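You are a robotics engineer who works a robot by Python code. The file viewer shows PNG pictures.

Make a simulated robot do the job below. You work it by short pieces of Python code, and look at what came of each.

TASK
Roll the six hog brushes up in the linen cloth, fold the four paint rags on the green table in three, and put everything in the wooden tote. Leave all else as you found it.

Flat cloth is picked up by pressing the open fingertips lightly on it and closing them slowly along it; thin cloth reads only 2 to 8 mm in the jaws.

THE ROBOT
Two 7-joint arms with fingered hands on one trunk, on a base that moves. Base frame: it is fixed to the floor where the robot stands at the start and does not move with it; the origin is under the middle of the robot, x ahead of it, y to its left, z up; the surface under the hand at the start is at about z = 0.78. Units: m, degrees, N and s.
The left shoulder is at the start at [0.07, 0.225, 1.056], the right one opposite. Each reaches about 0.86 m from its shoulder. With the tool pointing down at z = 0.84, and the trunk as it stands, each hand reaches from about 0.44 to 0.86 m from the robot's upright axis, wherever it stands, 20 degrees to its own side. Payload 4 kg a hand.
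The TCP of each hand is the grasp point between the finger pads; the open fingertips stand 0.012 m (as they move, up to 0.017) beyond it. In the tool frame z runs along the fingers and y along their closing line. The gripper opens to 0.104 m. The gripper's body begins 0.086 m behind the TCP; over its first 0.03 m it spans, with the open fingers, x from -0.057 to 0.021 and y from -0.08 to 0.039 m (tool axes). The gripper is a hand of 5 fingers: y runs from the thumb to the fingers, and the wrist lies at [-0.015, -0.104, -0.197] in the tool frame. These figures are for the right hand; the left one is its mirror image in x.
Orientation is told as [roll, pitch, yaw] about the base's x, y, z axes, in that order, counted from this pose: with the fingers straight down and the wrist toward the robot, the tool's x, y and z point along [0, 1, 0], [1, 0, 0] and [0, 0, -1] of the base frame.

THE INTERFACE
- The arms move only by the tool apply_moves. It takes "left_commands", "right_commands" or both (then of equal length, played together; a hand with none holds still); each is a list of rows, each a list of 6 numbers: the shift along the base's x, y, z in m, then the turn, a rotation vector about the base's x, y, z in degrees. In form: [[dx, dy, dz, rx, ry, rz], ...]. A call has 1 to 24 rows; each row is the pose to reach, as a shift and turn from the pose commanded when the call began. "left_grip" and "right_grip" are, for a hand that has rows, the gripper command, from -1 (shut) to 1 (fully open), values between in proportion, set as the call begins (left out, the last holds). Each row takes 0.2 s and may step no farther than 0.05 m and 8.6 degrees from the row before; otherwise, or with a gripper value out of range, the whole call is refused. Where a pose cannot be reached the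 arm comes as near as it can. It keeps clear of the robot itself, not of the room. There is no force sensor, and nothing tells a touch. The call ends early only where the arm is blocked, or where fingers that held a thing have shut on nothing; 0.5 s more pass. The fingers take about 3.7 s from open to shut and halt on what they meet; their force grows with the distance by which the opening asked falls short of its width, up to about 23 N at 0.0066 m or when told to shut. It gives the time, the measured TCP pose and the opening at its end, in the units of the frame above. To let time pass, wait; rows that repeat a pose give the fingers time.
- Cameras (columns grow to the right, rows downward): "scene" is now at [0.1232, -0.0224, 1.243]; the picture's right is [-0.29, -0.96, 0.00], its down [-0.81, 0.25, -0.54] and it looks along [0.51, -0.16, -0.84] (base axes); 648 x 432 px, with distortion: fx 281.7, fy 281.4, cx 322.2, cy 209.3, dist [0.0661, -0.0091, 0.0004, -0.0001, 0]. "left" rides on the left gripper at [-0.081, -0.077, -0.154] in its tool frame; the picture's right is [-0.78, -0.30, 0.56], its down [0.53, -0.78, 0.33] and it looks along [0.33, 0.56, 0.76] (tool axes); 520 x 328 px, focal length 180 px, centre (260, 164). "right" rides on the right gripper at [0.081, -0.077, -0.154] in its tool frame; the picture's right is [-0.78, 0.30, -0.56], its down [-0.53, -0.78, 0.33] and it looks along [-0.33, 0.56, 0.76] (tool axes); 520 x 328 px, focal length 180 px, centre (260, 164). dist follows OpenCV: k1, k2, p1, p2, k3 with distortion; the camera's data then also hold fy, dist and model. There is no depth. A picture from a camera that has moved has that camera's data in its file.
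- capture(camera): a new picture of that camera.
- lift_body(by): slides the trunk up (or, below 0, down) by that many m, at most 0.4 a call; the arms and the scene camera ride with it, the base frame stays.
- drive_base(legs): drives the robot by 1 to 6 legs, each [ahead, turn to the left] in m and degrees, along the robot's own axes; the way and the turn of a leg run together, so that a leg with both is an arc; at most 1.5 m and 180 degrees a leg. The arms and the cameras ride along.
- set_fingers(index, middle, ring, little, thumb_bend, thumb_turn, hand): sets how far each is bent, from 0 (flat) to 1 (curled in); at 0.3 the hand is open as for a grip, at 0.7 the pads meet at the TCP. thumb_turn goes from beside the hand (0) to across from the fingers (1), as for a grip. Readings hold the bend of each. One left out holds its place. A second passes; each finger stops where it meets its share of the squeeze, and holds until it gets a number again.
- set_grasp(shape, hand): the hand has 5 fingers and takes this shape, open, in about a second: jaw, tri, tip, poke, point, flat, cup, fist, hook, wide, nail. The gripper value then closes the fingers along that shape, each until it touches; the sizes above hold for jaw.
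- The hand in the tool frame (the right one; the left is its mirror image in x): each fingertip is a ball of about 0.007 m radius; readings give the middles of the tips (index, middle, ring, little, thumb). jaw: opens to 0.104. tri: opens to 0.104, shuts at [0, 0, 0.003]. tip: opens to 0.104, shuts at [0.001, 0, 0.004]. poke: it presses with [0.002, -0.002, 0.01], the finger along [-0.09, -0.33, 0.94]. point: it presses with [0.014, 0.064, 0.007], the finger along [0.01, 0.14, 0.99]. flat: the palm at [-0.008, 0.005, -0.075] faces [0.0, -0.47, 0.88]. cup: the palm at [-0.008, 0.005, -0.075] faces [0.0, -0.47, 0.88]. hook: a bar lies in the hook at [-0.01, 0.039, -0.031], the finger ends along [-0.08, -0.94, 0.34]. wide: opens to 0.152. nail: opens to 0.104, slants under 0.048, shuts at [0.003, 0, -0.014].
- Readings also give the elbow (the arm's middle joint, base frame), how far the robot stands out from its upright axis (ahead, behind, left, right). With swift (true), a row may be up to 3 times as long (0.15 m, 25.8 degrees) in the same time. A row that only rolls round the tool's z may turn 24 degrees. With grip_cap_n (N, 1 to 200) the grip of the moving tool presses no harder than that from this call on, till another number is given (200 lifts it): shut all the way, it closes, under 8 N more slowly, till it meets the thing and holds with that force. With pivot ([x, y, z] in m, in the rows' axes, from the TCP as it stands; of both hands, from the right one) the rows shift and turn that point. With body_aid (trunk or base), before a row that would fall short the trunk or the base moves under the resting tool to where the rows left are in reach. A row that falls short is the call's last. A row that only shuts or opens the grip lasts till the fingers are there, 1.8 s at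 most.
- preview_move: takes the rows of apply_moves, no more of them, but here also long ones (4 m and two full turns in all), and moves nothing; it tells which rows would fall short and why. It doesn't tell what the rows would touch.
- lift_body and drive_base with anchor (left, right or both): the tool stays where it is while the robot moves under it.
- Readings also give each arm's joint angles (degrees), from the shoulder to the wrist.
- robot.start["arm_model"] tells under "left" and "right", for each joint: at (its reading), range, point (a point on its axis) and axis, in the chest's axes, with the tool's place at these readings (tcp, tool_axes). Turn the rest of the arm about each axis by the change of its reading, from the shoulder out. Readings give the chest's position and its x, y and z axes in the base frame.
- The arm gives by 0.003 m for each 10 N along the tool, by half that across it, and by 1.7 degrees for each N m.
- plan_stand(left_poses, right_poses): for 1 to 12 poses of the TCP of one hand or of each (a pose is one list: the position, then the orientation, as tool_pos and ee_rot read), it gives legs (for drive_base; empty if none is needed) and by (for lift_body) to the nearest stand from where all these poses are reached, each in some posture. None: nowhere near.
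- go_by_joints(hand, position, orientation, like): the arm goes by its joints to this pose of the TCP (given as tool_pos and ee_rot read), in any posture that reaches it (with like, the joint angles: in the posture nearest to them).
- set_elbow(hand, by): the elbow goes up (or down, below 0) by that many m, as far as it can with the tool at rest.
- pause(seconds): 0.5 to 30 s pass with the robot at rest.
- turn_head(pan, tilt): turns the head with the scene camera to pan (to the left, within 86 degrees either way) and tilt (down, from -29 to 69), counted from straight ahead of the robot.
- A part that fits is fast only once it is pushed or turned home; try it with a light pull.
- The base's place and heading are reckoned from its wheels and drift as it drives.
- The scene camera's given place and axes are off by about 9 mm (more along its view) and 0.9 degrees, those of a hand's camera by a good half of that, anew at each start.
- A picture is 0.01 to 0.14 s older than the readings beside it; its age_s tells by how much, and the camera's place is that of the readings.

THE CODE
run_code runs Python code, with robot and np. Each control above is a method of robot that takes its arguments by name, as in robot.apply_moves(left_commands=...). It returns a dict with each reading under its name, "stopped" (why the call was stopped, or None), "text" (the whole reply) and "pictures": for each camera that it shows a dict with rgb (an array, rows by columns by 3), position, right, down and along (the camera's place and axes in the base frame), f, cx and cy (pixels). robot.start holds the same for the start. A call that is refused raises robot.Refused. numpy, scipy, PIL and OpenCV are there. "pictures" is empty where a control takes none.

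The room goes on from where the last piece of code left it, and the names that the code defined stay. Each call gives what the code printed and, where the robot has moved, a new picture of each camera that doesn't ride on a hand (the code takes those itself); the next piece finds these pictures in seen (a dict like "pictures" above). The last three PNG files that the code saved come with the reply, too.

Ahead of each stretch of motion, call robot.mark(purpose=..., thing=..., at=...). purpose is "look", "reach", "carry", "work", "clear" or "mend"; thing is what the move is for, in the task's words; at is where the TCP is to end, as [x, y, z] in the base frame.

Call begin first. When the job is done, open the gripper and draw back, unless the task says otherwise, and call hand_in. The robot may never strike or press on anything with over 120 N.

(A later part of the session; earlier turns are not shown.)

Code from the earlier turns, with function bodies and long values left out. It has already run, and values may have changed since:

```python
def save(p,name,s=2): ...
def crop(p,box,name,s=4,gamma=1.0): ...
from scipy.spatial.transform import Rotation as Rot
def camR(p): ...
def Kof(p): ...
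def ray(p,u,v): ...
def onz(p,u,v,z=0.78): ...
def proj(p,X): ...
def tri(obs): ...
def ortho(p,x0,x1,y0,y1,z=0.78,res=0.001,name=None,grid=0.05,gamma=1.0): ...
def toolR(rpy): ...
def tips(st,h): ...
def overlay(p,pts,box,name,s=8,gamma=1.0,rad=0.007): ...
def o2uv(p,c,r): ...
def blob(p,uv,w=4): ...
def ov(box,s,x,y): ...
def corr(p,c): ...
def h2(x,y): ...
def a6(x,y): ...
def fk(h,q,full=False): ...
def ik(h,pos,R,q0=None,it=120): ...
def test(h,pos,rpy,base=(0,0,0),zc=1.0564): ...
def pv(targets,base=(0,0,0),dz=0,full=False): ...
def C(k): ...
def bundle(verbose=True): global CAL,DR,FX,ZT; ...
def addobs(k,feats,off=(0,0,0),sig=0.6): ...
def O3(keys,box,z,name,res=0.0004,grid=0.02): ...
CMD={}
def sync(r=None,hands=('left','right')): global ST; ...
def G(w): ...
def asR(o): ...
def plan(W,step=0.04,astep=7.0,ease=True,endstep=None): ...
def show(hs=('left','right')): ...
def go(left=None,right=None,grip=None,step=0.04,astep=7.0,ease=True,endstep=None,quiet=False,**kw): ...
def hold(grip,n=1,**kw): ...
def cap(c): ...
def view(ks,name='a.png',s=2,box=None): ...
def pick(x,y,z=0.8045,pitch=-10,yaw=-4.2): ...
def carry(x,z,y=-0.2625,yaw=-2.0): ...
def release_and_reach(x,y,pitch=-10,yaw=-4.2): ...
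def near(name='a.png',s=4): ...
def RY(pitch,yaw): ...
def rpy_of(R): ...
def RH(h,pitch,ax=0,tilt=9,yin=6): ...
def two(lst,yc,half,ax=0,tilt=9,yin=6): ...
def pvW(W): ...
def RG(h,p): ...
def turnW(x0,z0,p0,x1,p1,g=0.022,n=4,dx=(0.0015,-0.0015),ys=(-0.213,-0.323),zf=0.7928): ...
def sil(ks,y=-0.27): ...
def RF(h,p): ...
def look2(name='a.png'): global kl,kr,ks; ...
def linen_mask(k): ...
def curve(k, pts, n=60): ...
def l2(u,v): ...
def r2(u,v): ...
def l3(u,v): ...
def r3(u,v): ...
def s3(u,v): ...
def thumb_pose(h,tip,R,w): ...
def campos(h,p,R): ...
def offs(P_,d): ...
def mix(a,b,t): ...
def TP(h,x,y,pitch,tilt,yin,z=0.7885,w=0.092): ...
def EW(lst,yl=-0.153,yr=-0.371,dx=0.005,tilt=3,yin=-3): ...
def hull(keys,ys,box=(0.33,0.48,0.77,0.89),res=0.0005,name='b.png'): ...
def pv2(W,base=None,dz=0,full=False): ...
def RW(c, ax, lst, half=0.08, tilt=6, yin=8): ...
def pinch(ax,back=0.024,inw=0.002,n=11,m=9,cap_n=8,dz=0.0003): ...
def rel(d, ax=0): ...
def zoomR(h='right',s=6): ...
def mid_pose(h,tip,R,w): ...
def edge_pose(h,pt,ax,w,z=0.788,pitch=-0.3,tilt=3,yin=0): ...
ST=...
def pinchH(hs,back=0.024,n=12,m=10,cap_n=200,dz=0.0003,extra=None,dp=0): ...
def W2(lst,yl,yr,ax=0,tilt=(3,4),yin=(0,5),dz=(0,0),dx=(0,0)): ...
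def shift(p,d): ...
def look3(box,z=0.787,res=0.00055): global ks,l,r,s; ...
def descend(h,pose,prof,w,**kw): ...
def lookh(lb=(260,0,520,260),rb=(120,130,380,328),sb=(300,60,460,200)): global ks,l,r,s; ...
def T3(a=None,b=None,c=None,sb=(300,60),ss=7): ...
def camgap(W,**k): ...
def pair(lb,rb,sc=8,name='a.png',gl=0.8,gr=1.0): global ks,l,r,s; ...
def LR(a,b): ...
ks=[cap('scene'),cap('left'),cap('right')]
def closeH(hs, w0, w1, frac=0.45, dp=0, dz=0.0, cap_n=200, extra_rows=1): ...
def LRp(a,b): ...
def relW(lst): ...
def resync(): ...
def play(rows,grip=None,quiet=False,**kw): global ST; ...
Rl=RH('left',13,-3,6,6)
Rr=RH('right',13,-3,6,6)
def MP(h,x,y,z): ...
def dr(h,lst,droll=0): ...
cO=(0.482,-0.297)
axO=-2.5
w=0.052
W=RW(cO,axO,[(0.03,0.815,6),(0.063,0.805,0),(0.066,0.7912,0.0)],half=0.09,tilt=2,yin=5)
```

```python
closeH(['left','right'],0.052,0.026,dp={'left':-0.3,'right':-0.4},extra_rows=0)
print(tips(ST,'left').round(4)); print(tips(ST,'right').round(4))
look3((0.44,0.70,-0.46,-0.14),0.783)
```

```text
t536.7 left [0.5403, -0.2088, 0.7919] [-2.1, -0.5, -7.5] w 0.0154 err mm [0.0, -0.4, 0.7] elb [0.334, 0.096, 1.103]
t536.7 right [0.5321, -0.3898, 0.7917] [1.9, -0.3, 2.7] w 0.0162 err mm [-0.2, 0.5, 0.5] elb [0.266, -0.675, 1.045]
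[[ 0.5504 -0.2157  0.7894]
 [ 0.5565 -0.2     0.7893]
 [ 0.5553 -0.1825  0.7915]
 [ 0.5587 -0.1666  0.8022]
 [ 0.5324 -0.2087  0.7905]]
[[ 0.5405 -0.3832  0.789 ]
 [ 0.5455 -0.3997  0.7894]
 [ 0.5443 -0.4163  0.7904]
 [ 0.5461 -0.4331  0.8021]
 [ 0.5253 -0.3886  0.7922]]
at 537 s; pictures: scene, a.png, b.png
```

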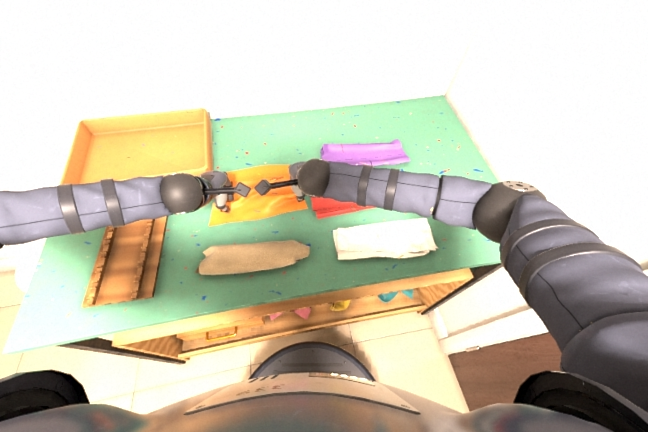

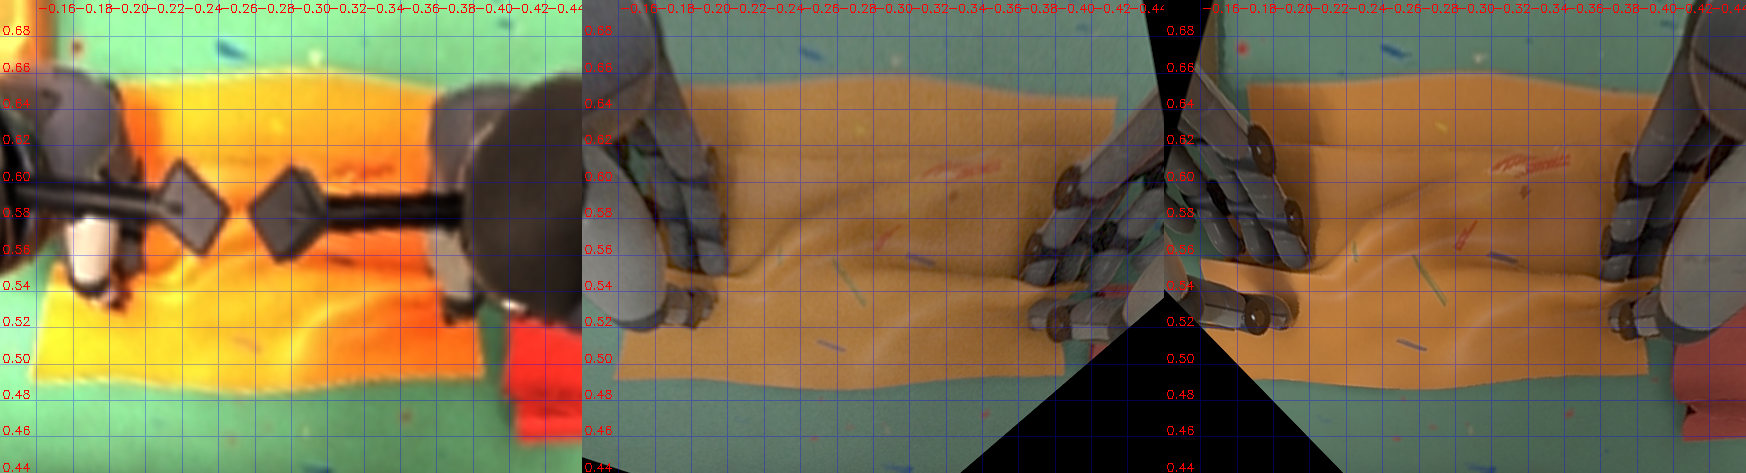

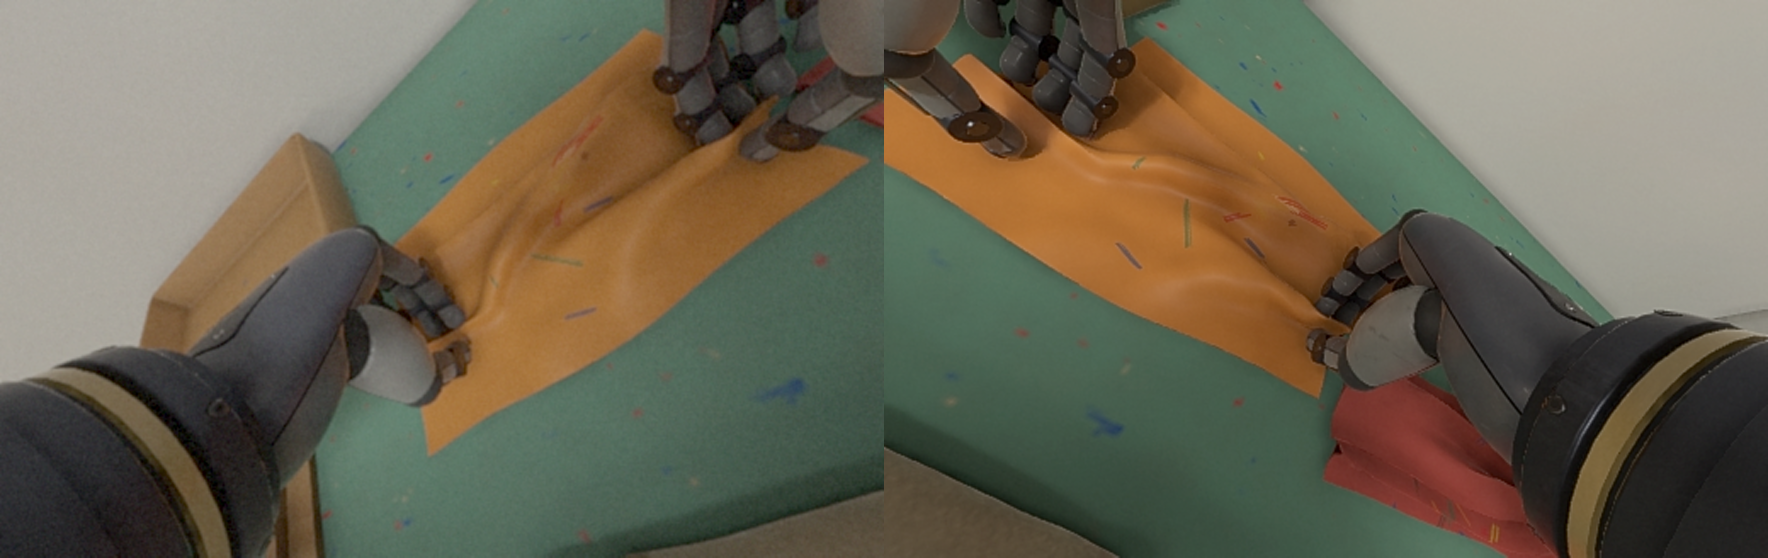

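```python
robot.mark(purpose='mend',thing='orange paint rag',at=[0.533,-0.39,0.792])
rows={}
for h in ('left','right'):
    u=CMD[h][1][:,1].copy(); u[2]=0; u/=np.linalg.norm(u); v=np.array([-u[1],u[0],0])
    t=np.array([0.1,0.25,0.4,0.55,0.7,0.85,1,1])[:,None]
    rows[h]=np.c_[t*0.0117*u+np.array([[0,0,z] for z in (0,0,0,0,0,0,0,0.0004)]),np.array([-1.2,-1.2,-1.2,-1.2,-1.2,-1.0,0,1.7])[:,None]*v]
play(rows,{'left':G(0.052),'right':G(0.052)})
print(tips(ST,'left').round(4)); print(tips(ST,'right').round(4))
look3((0.44,0.70,-0.46,-0.14),0.783)
```

```text
t539.2 left [0.5512, -0.2098, 0.7939] [-1.8, 0.9, -7.4] w 0.0518 err mm [-0.7, 0.2, 2.3] elb [0.342, 0.09, 1.108]
t539.2 right [0.5443, -0.3896, 0.7932] [2.0, 0.8, 2.7] w 0.0352 err mm [0.3, 0.2, 1.6] elb [0.272, -0.668, 1.048]
[[ 0.5827 -0.2198  0.7903]
 [ 0.5838 -0.2032  0.7903]
 [ 0.5884 -0.1859  0.7927]
 [ 0.5918 -0.1708  0.8035]
 [ 0.5165 -0.2056  0.7916]]
[[ 0.5647 -0.3837  0.7905]
 [ 0.5728 -0.3987  0.7901]
 [ 0.5667 -0.417   0.7921]
 [ 0.5695 -0.4316  0.8027]
 [ 0.5245 -0.3904  0.7921]]
at 539 s; pictures: scene, a.png, b.png
```

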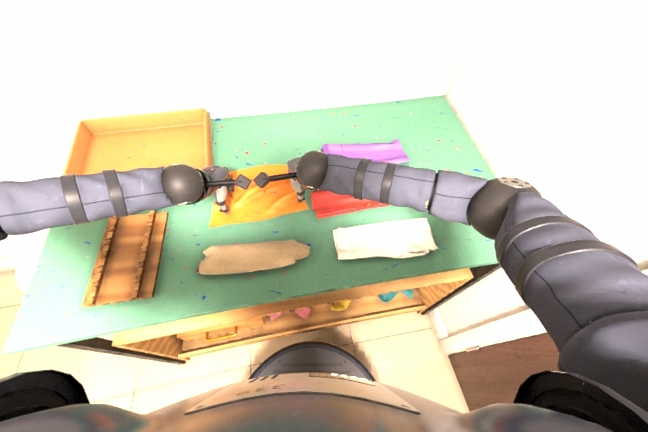

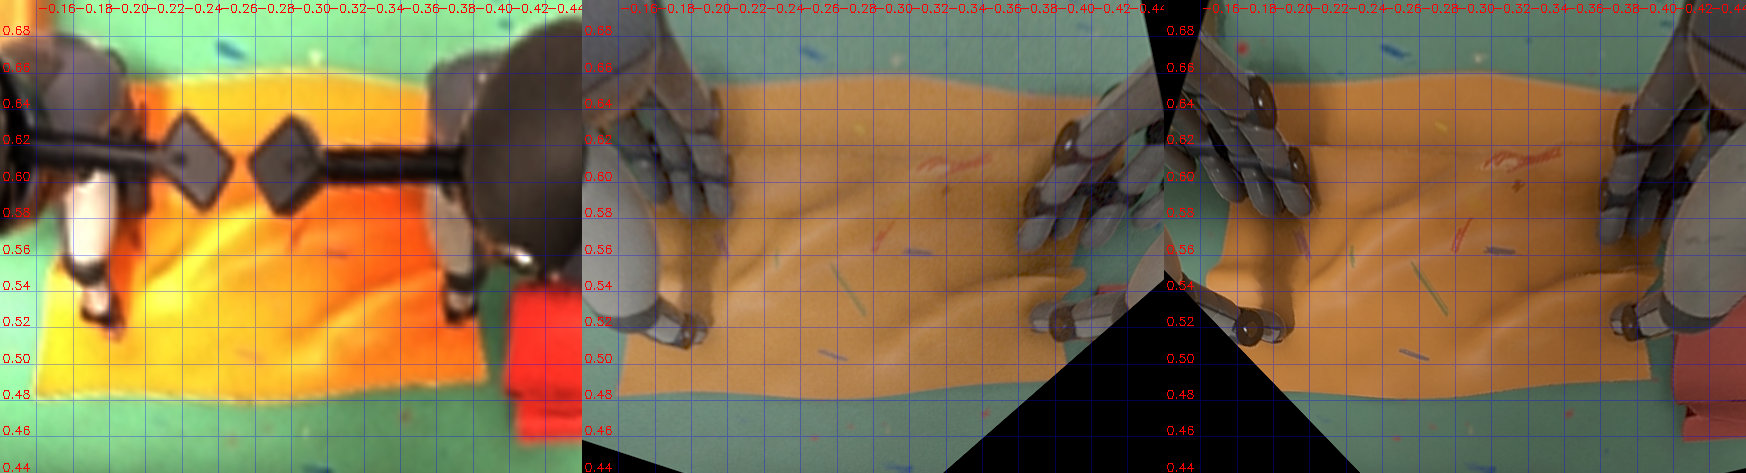

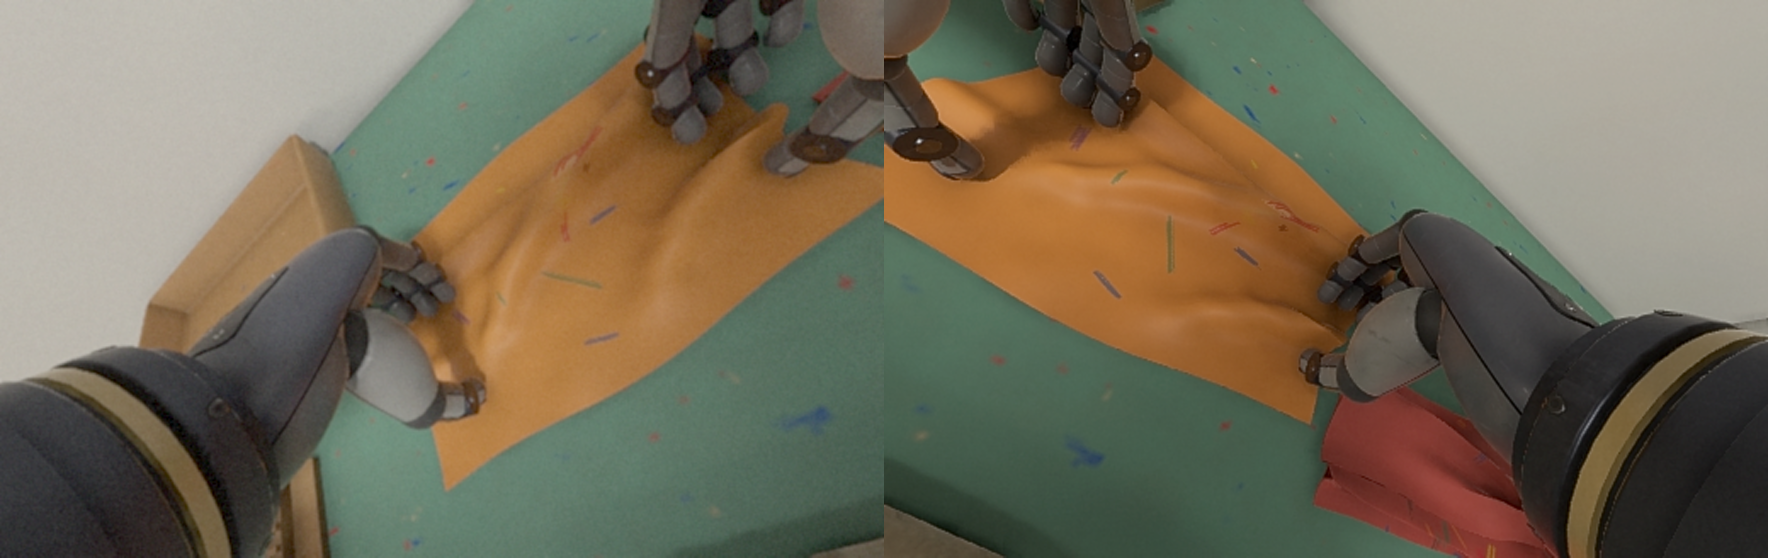

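```python
rows={}
for h,d in (('left',0.013),('right',0.012)):
    u=CMD[h][1][:,1].copy(); u[2]=0; u/=np.linalg.norm(u)
    t=np.array([0.2,0.4,0.6,0.8,1])[:,None]; rows[h]=np.c_[-t*d*u+[0,0,-0.0004],np.zeros((5,3))]
play(rows,{'left':G(0.024),'right':G(0.020)},grip_cap_n=200)
print(tips(ST,'left').round(4)); print(tips(ST,'right').round(4))
look3((0.44,0.70,-0.46,-0.14),0.783)
```

```text
t541.2 left [0.5395, -0.2081, 0.7921] [-1.8, 1.0, -7.4] w 0.0144 err mm [0.5, 0.2, 0.9] elb [0.338, 0.094, 1.107]
t541.2 right [0.5327, -0.3902, 0.7923] [2.0, 1.0, 2.7] w 0.0155 err mm [0.7, 0.1, 1.1] elb [0.269, -0.674, 1.049]
[[ 0.549  -0.2153  0.7905]
 [ 0.554  -0.1987  0.789 ]
 [ 0.5527 -0.1823  0.791 ]
 [ 0.5571 -0.167   0.8032]
 [ 0.538  -0.2078  0.7928]]
[[ 0.5435 -0.3836  0.7889]
 [ 0.5486 -0.4003  0.7896]
 [ 0.5483 -0.4173  0.7912]
 [ 0.5495 -0.4327  0.8019]
 [ 0.5306 -0.3888  0.793 ]]
at 542 s; pictures: scene, a.png, b.png
```

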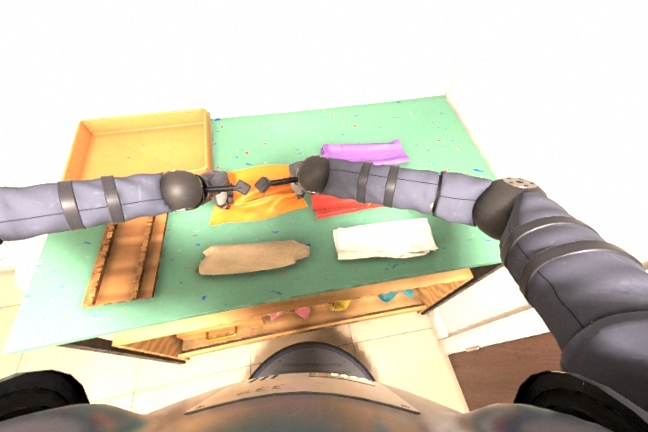

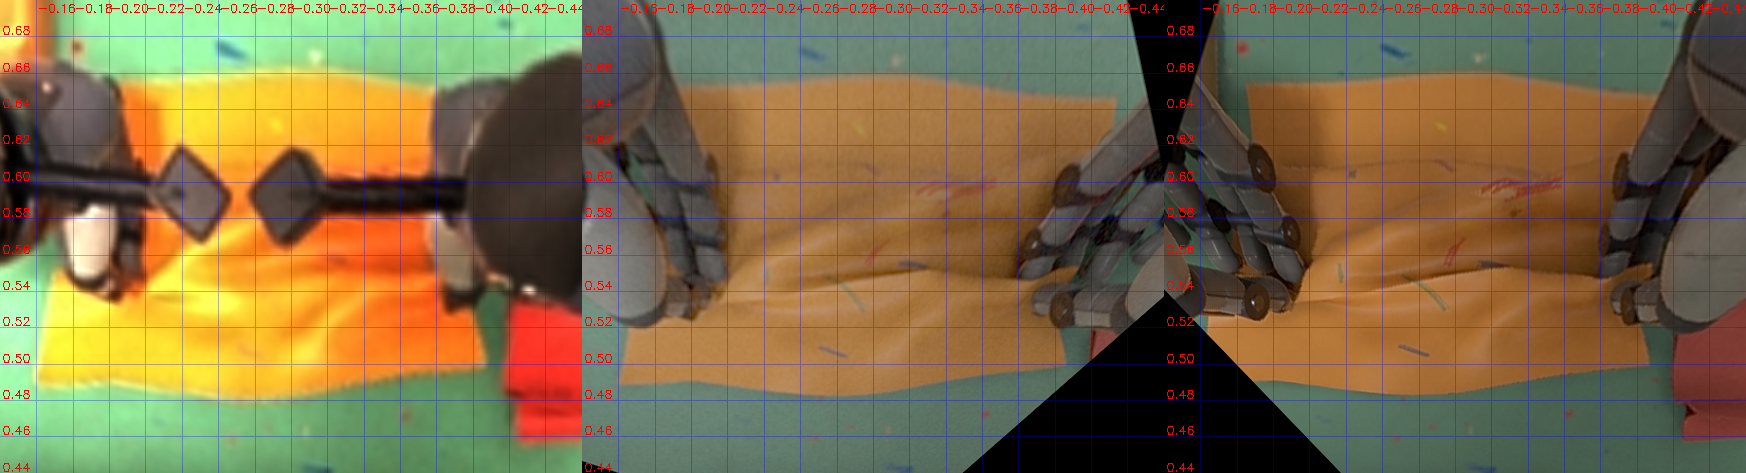

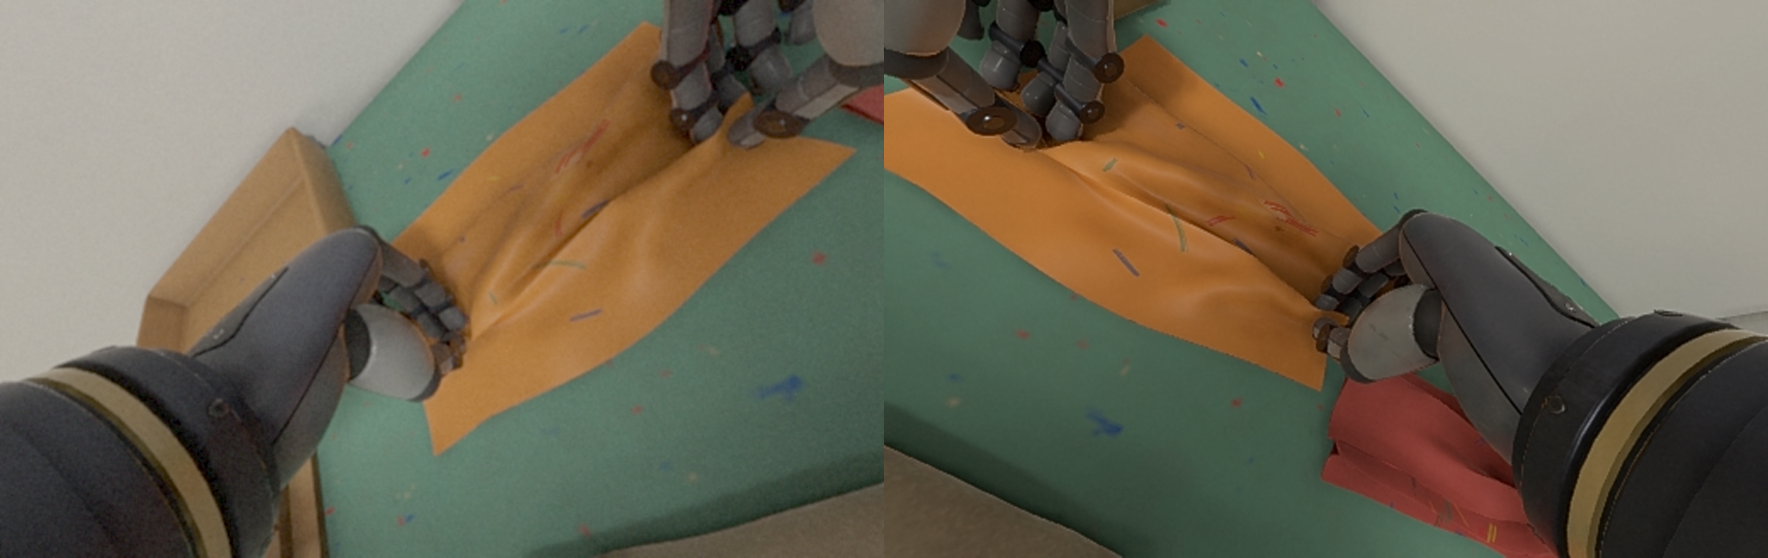

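```python
k00=ks[1:]
play({h:np.array([[0,0,0.0,0,-1.5,0]]*4) for h in ('left','right')},{'left':-1,'right':-1},grip_cap_n=200)
print(ST['left_bend'],ST['right_bend'])
robot.mark(purpose='work',thing='orange paint rag',at=[0.535,-0.39,0.84])
play({h:np.array([[x,s_*y,z,0,0,0] for x,y,z in [(0,0,0.003),(0,0,0.007),(0,0.0005,0.013),(0.001,0.001,0.021),(0.002,0.001,0.032),(0.003,0.001,0.044)]]) for h,s_ in (('left',-1),('right',1))})
print(ST['left_bend'],ST['right_bend'])
look3((0.44,0.70,-0.46,-0.14),0.783)
```

```text
t543.3 left [0.5389, -0.2077, 0.7921] [-1.9, -0.1, -7.4] w 0.0029 err mm [-0.1, 0.6, 0.9] elb [0.336, 0.096, 1.105]
t543.3 right [0.5321, -0.3905, 0.7924] [1.7, -0.1, 2.6] w 0.0054 err mm [0.1, -0.2, 1.2] elb [0.268, -0.675, 1.048]
[0.7, 0.71, 0.71, 0.71, 0.7, 1.0] [0.7, 0.68, 0.7, 0.7, 0.7, 1.0]
t545.0 left [0.5418, -0.2097, 0.835] [-1.9, -0.1, -7.5] w 0.0 err mm [-0.2, -0.4, -0.2] elb [0.336, 0.103, 1.122]
t545.0 right [0.5344, -0.3891, 0.835] [1.8, 0.0, 2.6] w 0.0042 err mm [-0.6, 0.2, -0.2] elb [0.274, -0.682, 1.064]
[0.69, 0.7, 0.71, 0.71, 0.72, 1.0] [0.68, 0.67, 0.71, 0.71, 0.7, 1.0]
at 545 s; pictures: scene, a.png, b.png
```

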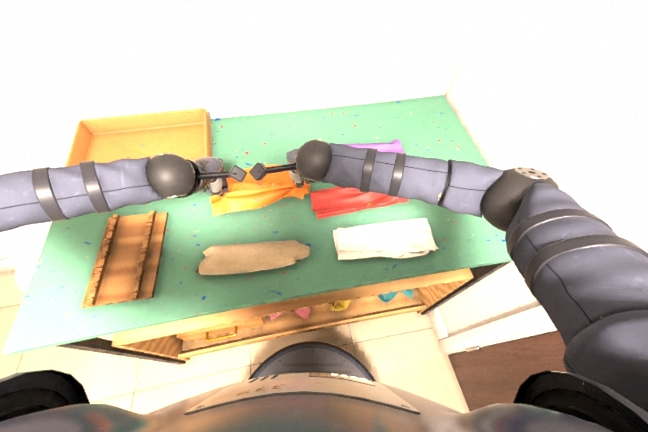

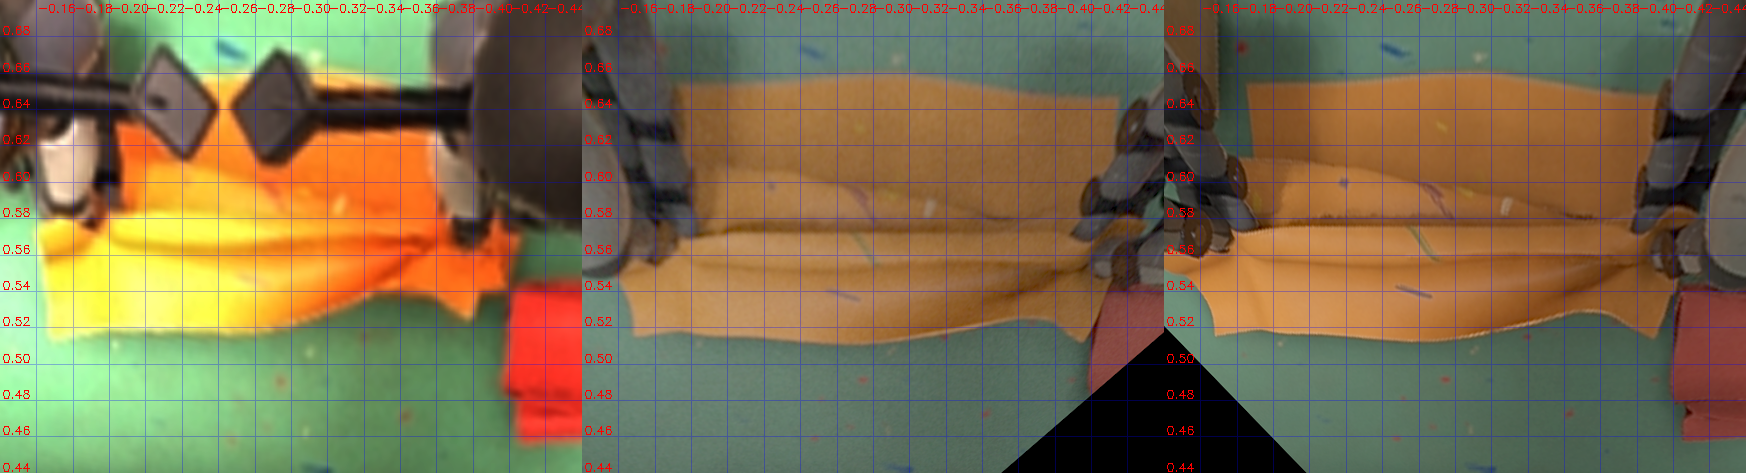

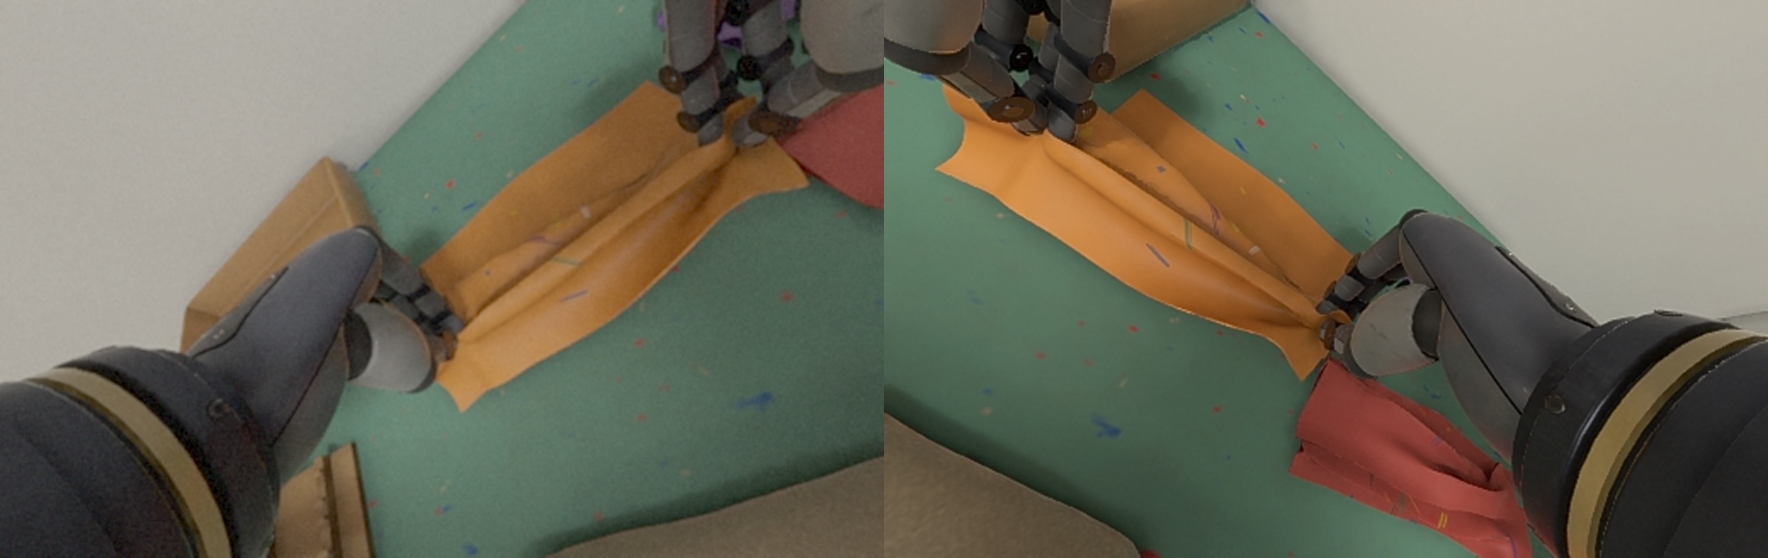

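```python
W=relW([(-0.006,0.86,-1),(-0.034,0.871,-3)])
W['right']=[offs(p,[0.002,0,-0.004]) for p in W['right']]
robot.mark(purpose='work',thing='orange paint rag',at=list(W['right'][-1][0]))
go(**W,step=0.012)
look3((0.44,0.70,-0.46,-0.14),0.783)
```

```text
t546.8 left [0.5083, -0.2075, 0.8708] [-1.5, -3.2, -7.5] w 0.0 err mm [0.3, 0.3, -0.2] elb [0.324, 0.12, 1.135]
t546.8 right [0.5027, -0.3876, 0.8671] [1.4, -3.3, 2.6] w 0.0042 err mm [-0.4, 0.2, 0.1] elb [0.268, -0.699, 1.07]
at 547 s; pictures: scene, a.png, b.png
```

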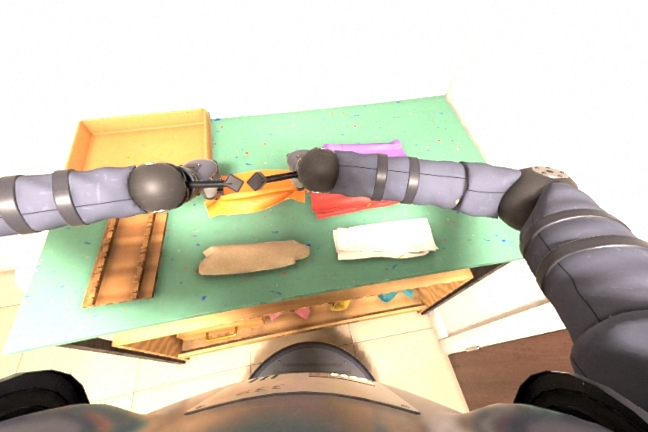

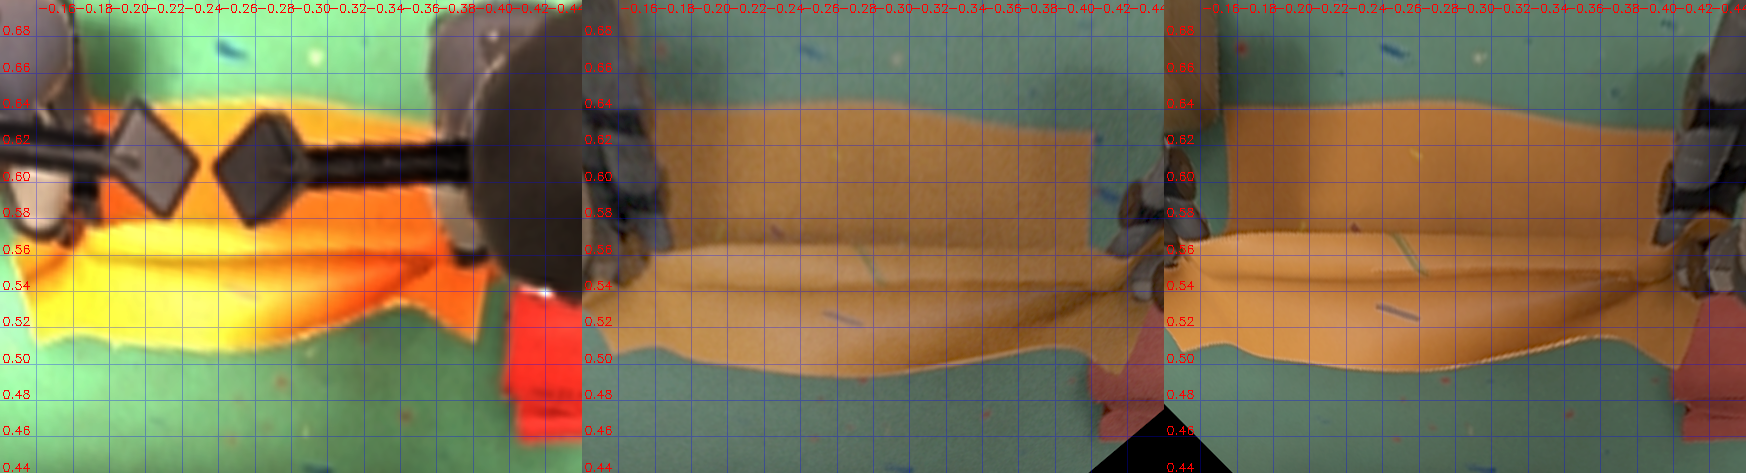

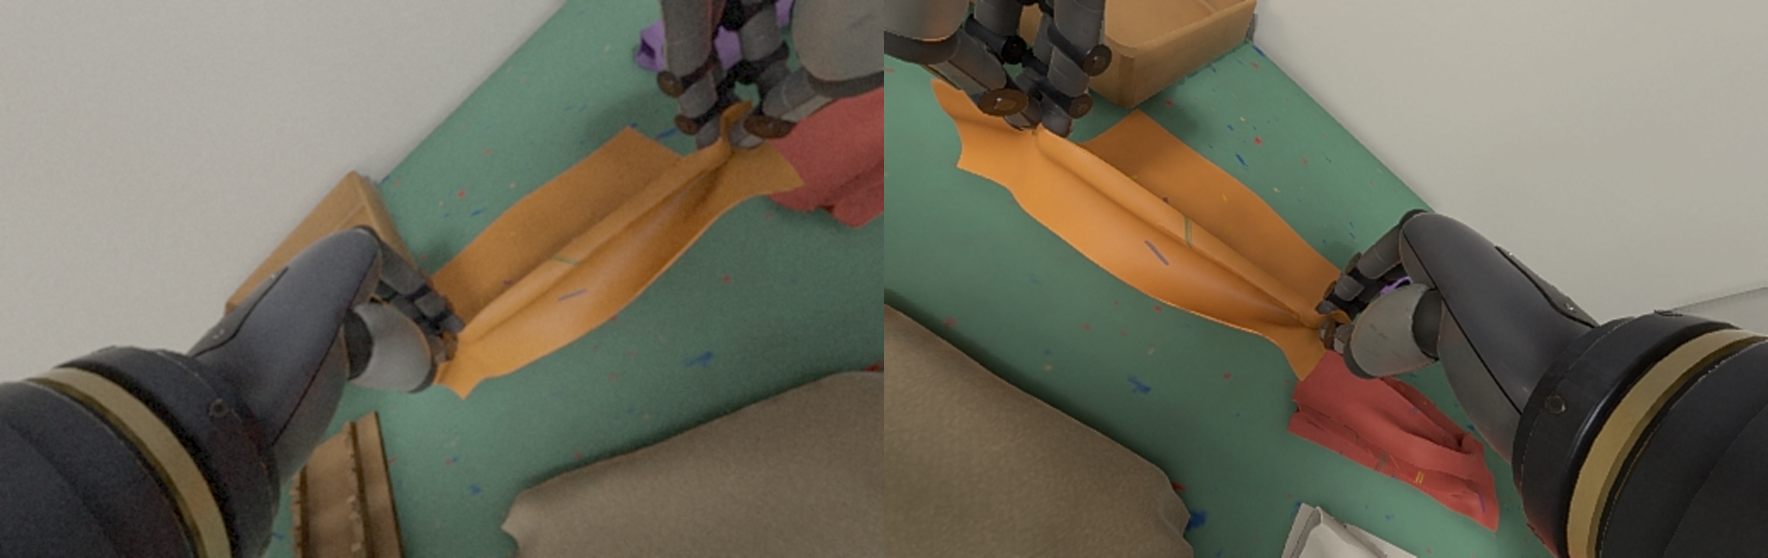

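```python
W={}
for h,E,dz in (('left',0.642,0),('right',0.631,-0.006)):
    p,R=CMD[h]; W[h]=[]
    for dx,dy,z,dp in [(-0.091,-0.006,0.874+dz,2),(-0.057,-0.015,0.854+dz*0.7,4),(-0.028,-0.022,0.826+dz*0.3,6),(-0.009,-0.024,0.801,7)]:
        W[h].append((np.array([E+dx,p[1]+dy,z]),Rot.from_euler('y',dp,degrees=True).as_matrix()@R))
print(pv2(W),camgap(W)[0].min())
robot.mark(purpose='work',thing='orange paint rag',at=list(W['right'][-1][0]))
go(**W,step=0.012)
look3((0.50,0.72,-0.48,-0.16),0.787)
```

```text
every row is in reach 0.043
t550.4 left [0.6334, -0.2315, 0.8009] [-2.2, 3.7, -7.4] w 0.0 err mm [0.4, 0.3, -0.1] elb [0.376, 0.041, 1.109]
t550.4 right [0.6217, -0.4114, 0.8014] [2.1, 3.3, 2.4] w 0.0042 err mm [-0.3, 0.4, 0.4] elb [0.296, -0.631, 1.069]
at 551 s; pictures: scene, a.png, b.png
```

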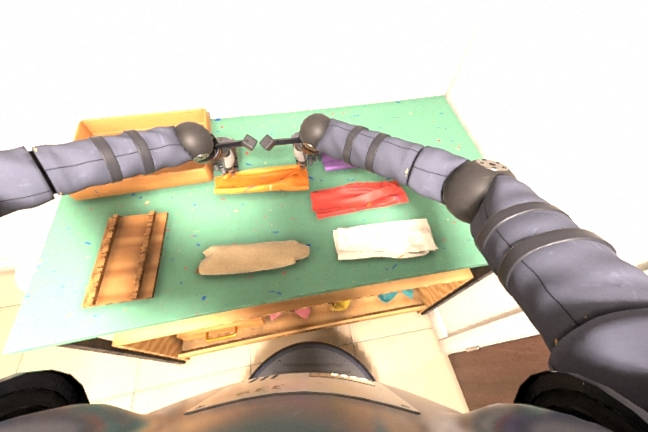

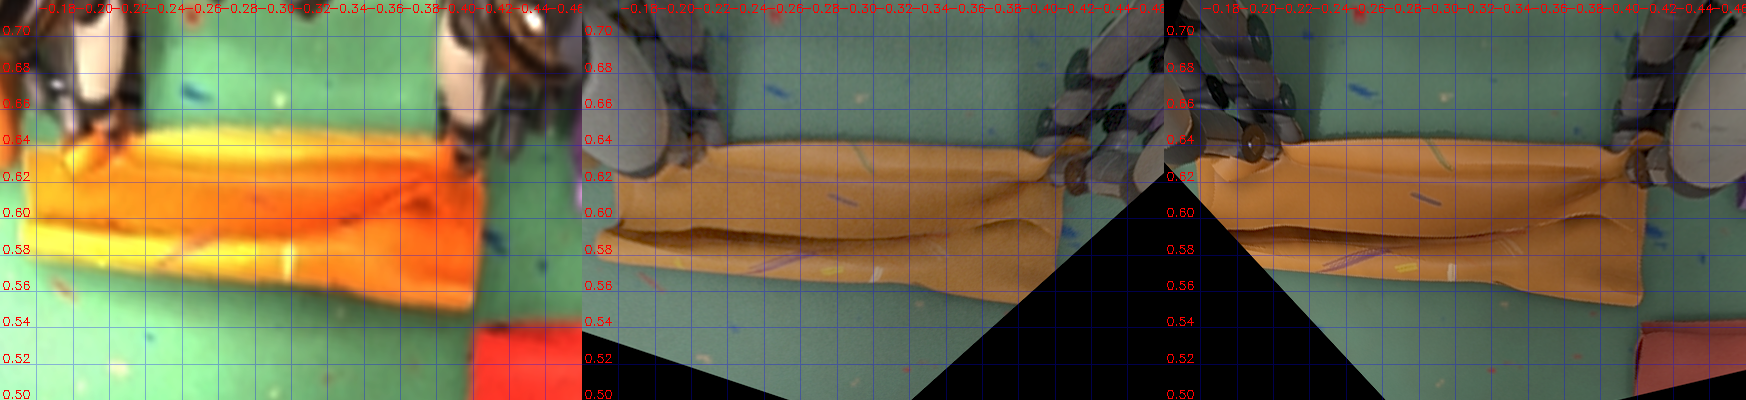

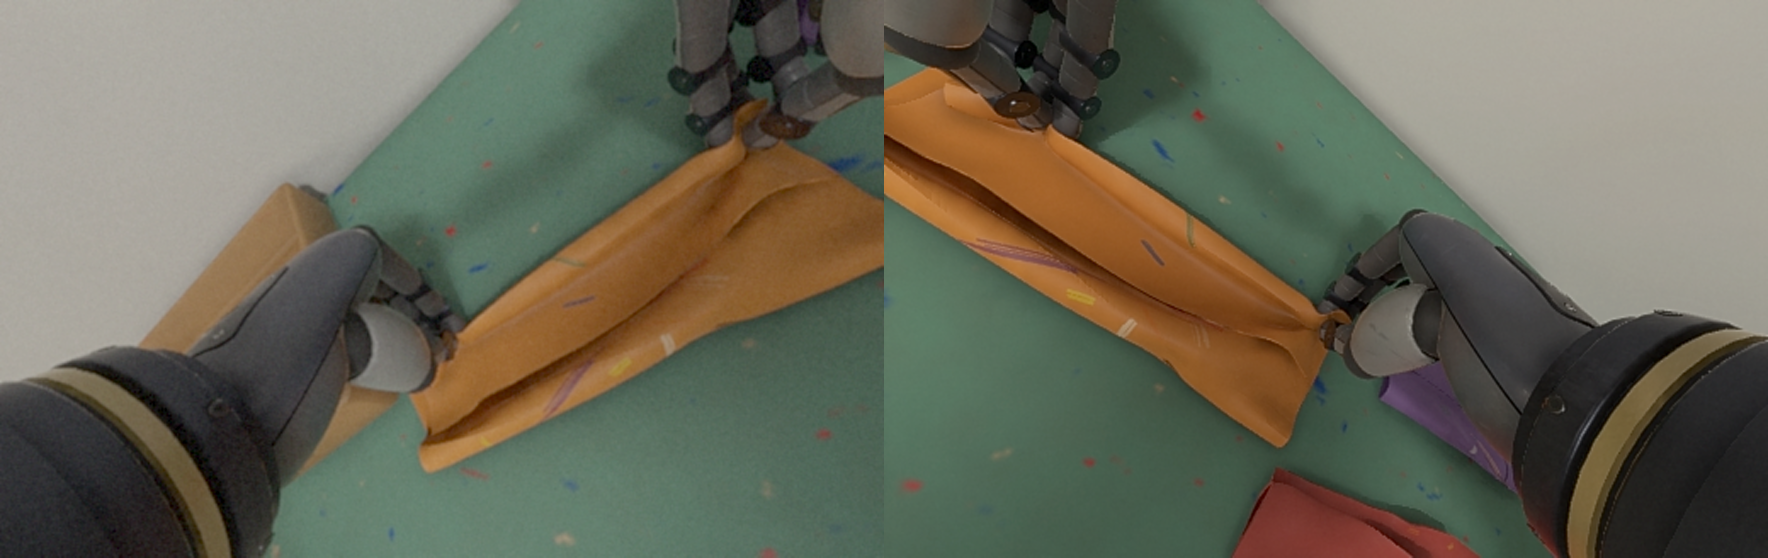

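```python
robot.mark(purpose='clear',thing='orange paint rag',at=[0.61,-0.41,0.875])
play({'left':np.array([[0.001,0,0.001,0,0,0],[0.002,0,0.002,0,0,0],[0.004,0,0.004,0,0,0],[0.006,0,0.008,0,0,0]]),
      'right':np.array([[0.002,0,0.001,0,0,0],[0.006,0,0.002,0,0,0],[0.012,0,0.003,0,0,0],[0.02,0,0.006,0,0,0]])},{'left':G(0.024),'right':G(0.024)},quiet=True)
W=relW([(0.002,0.832,-3),(-0.03,0.875,-9)])
go(**W,step=0.025)
look3((0.50,0.72,-0.48,-0.14),0.787)
```

```text
t553.4 left [0.6094, -0.23, 0.8753] [-1.8, -5.4, -7.2] w 0.0258 err mm [0.4, 0.5, 0.3] elb [0.36, 0.079, 1.132]
t553.4 right [0.6115, -0.4107, 0.8756] [1.1, -5.2, 2.3] w 0.0266 err mm [-0.5, -0.2, 0.6] elb [0.292, -0.672, 1.09]
at 553 s; pictures: scene, a.png, b.png
```

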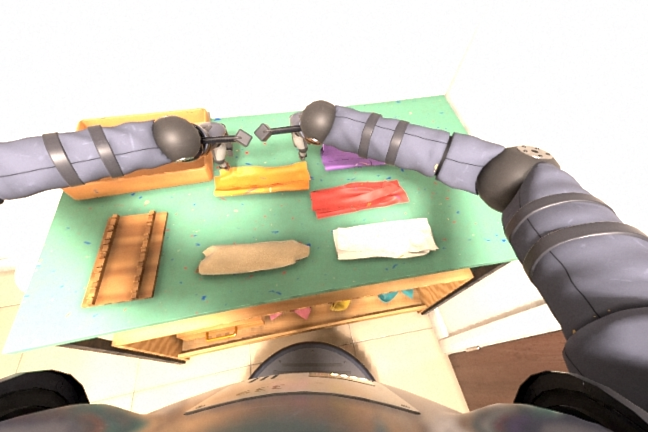

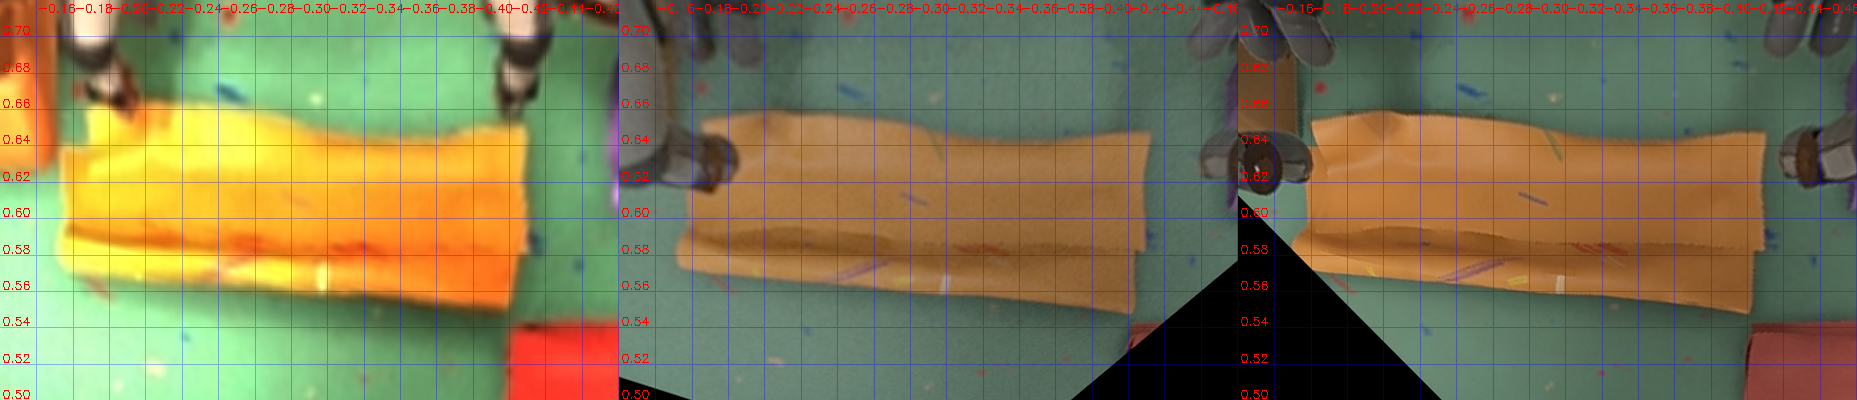

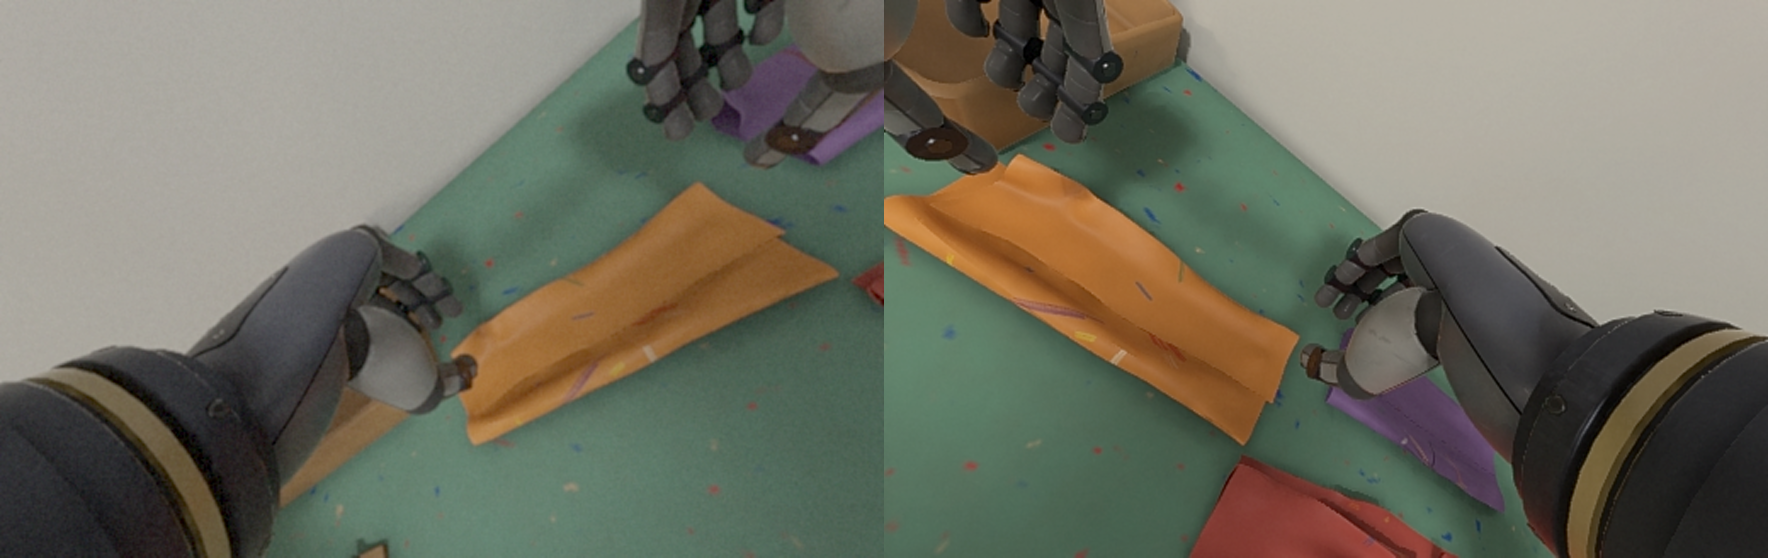

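```python
import inspect
show()
look3((0.25,0.92,-0.8,0.2),0.785)
```

```text
t553.4 left [0.6094, -0.23, 0.8753] [-1.8, -5.4, -7.2] w 0.0258 err mm [0.4, 0.5, 0.3] elb [0.36, 0.079, 1.132]
t553.4 right [0.6115, -0.4107, 0.8756] [1.1, -5.2, 2.3] w 0.0266 err mm [-0.5, -0.2, 0.6] elb [0.292, -0.672, 1.09]
at 553 s; pictures: b.png
```

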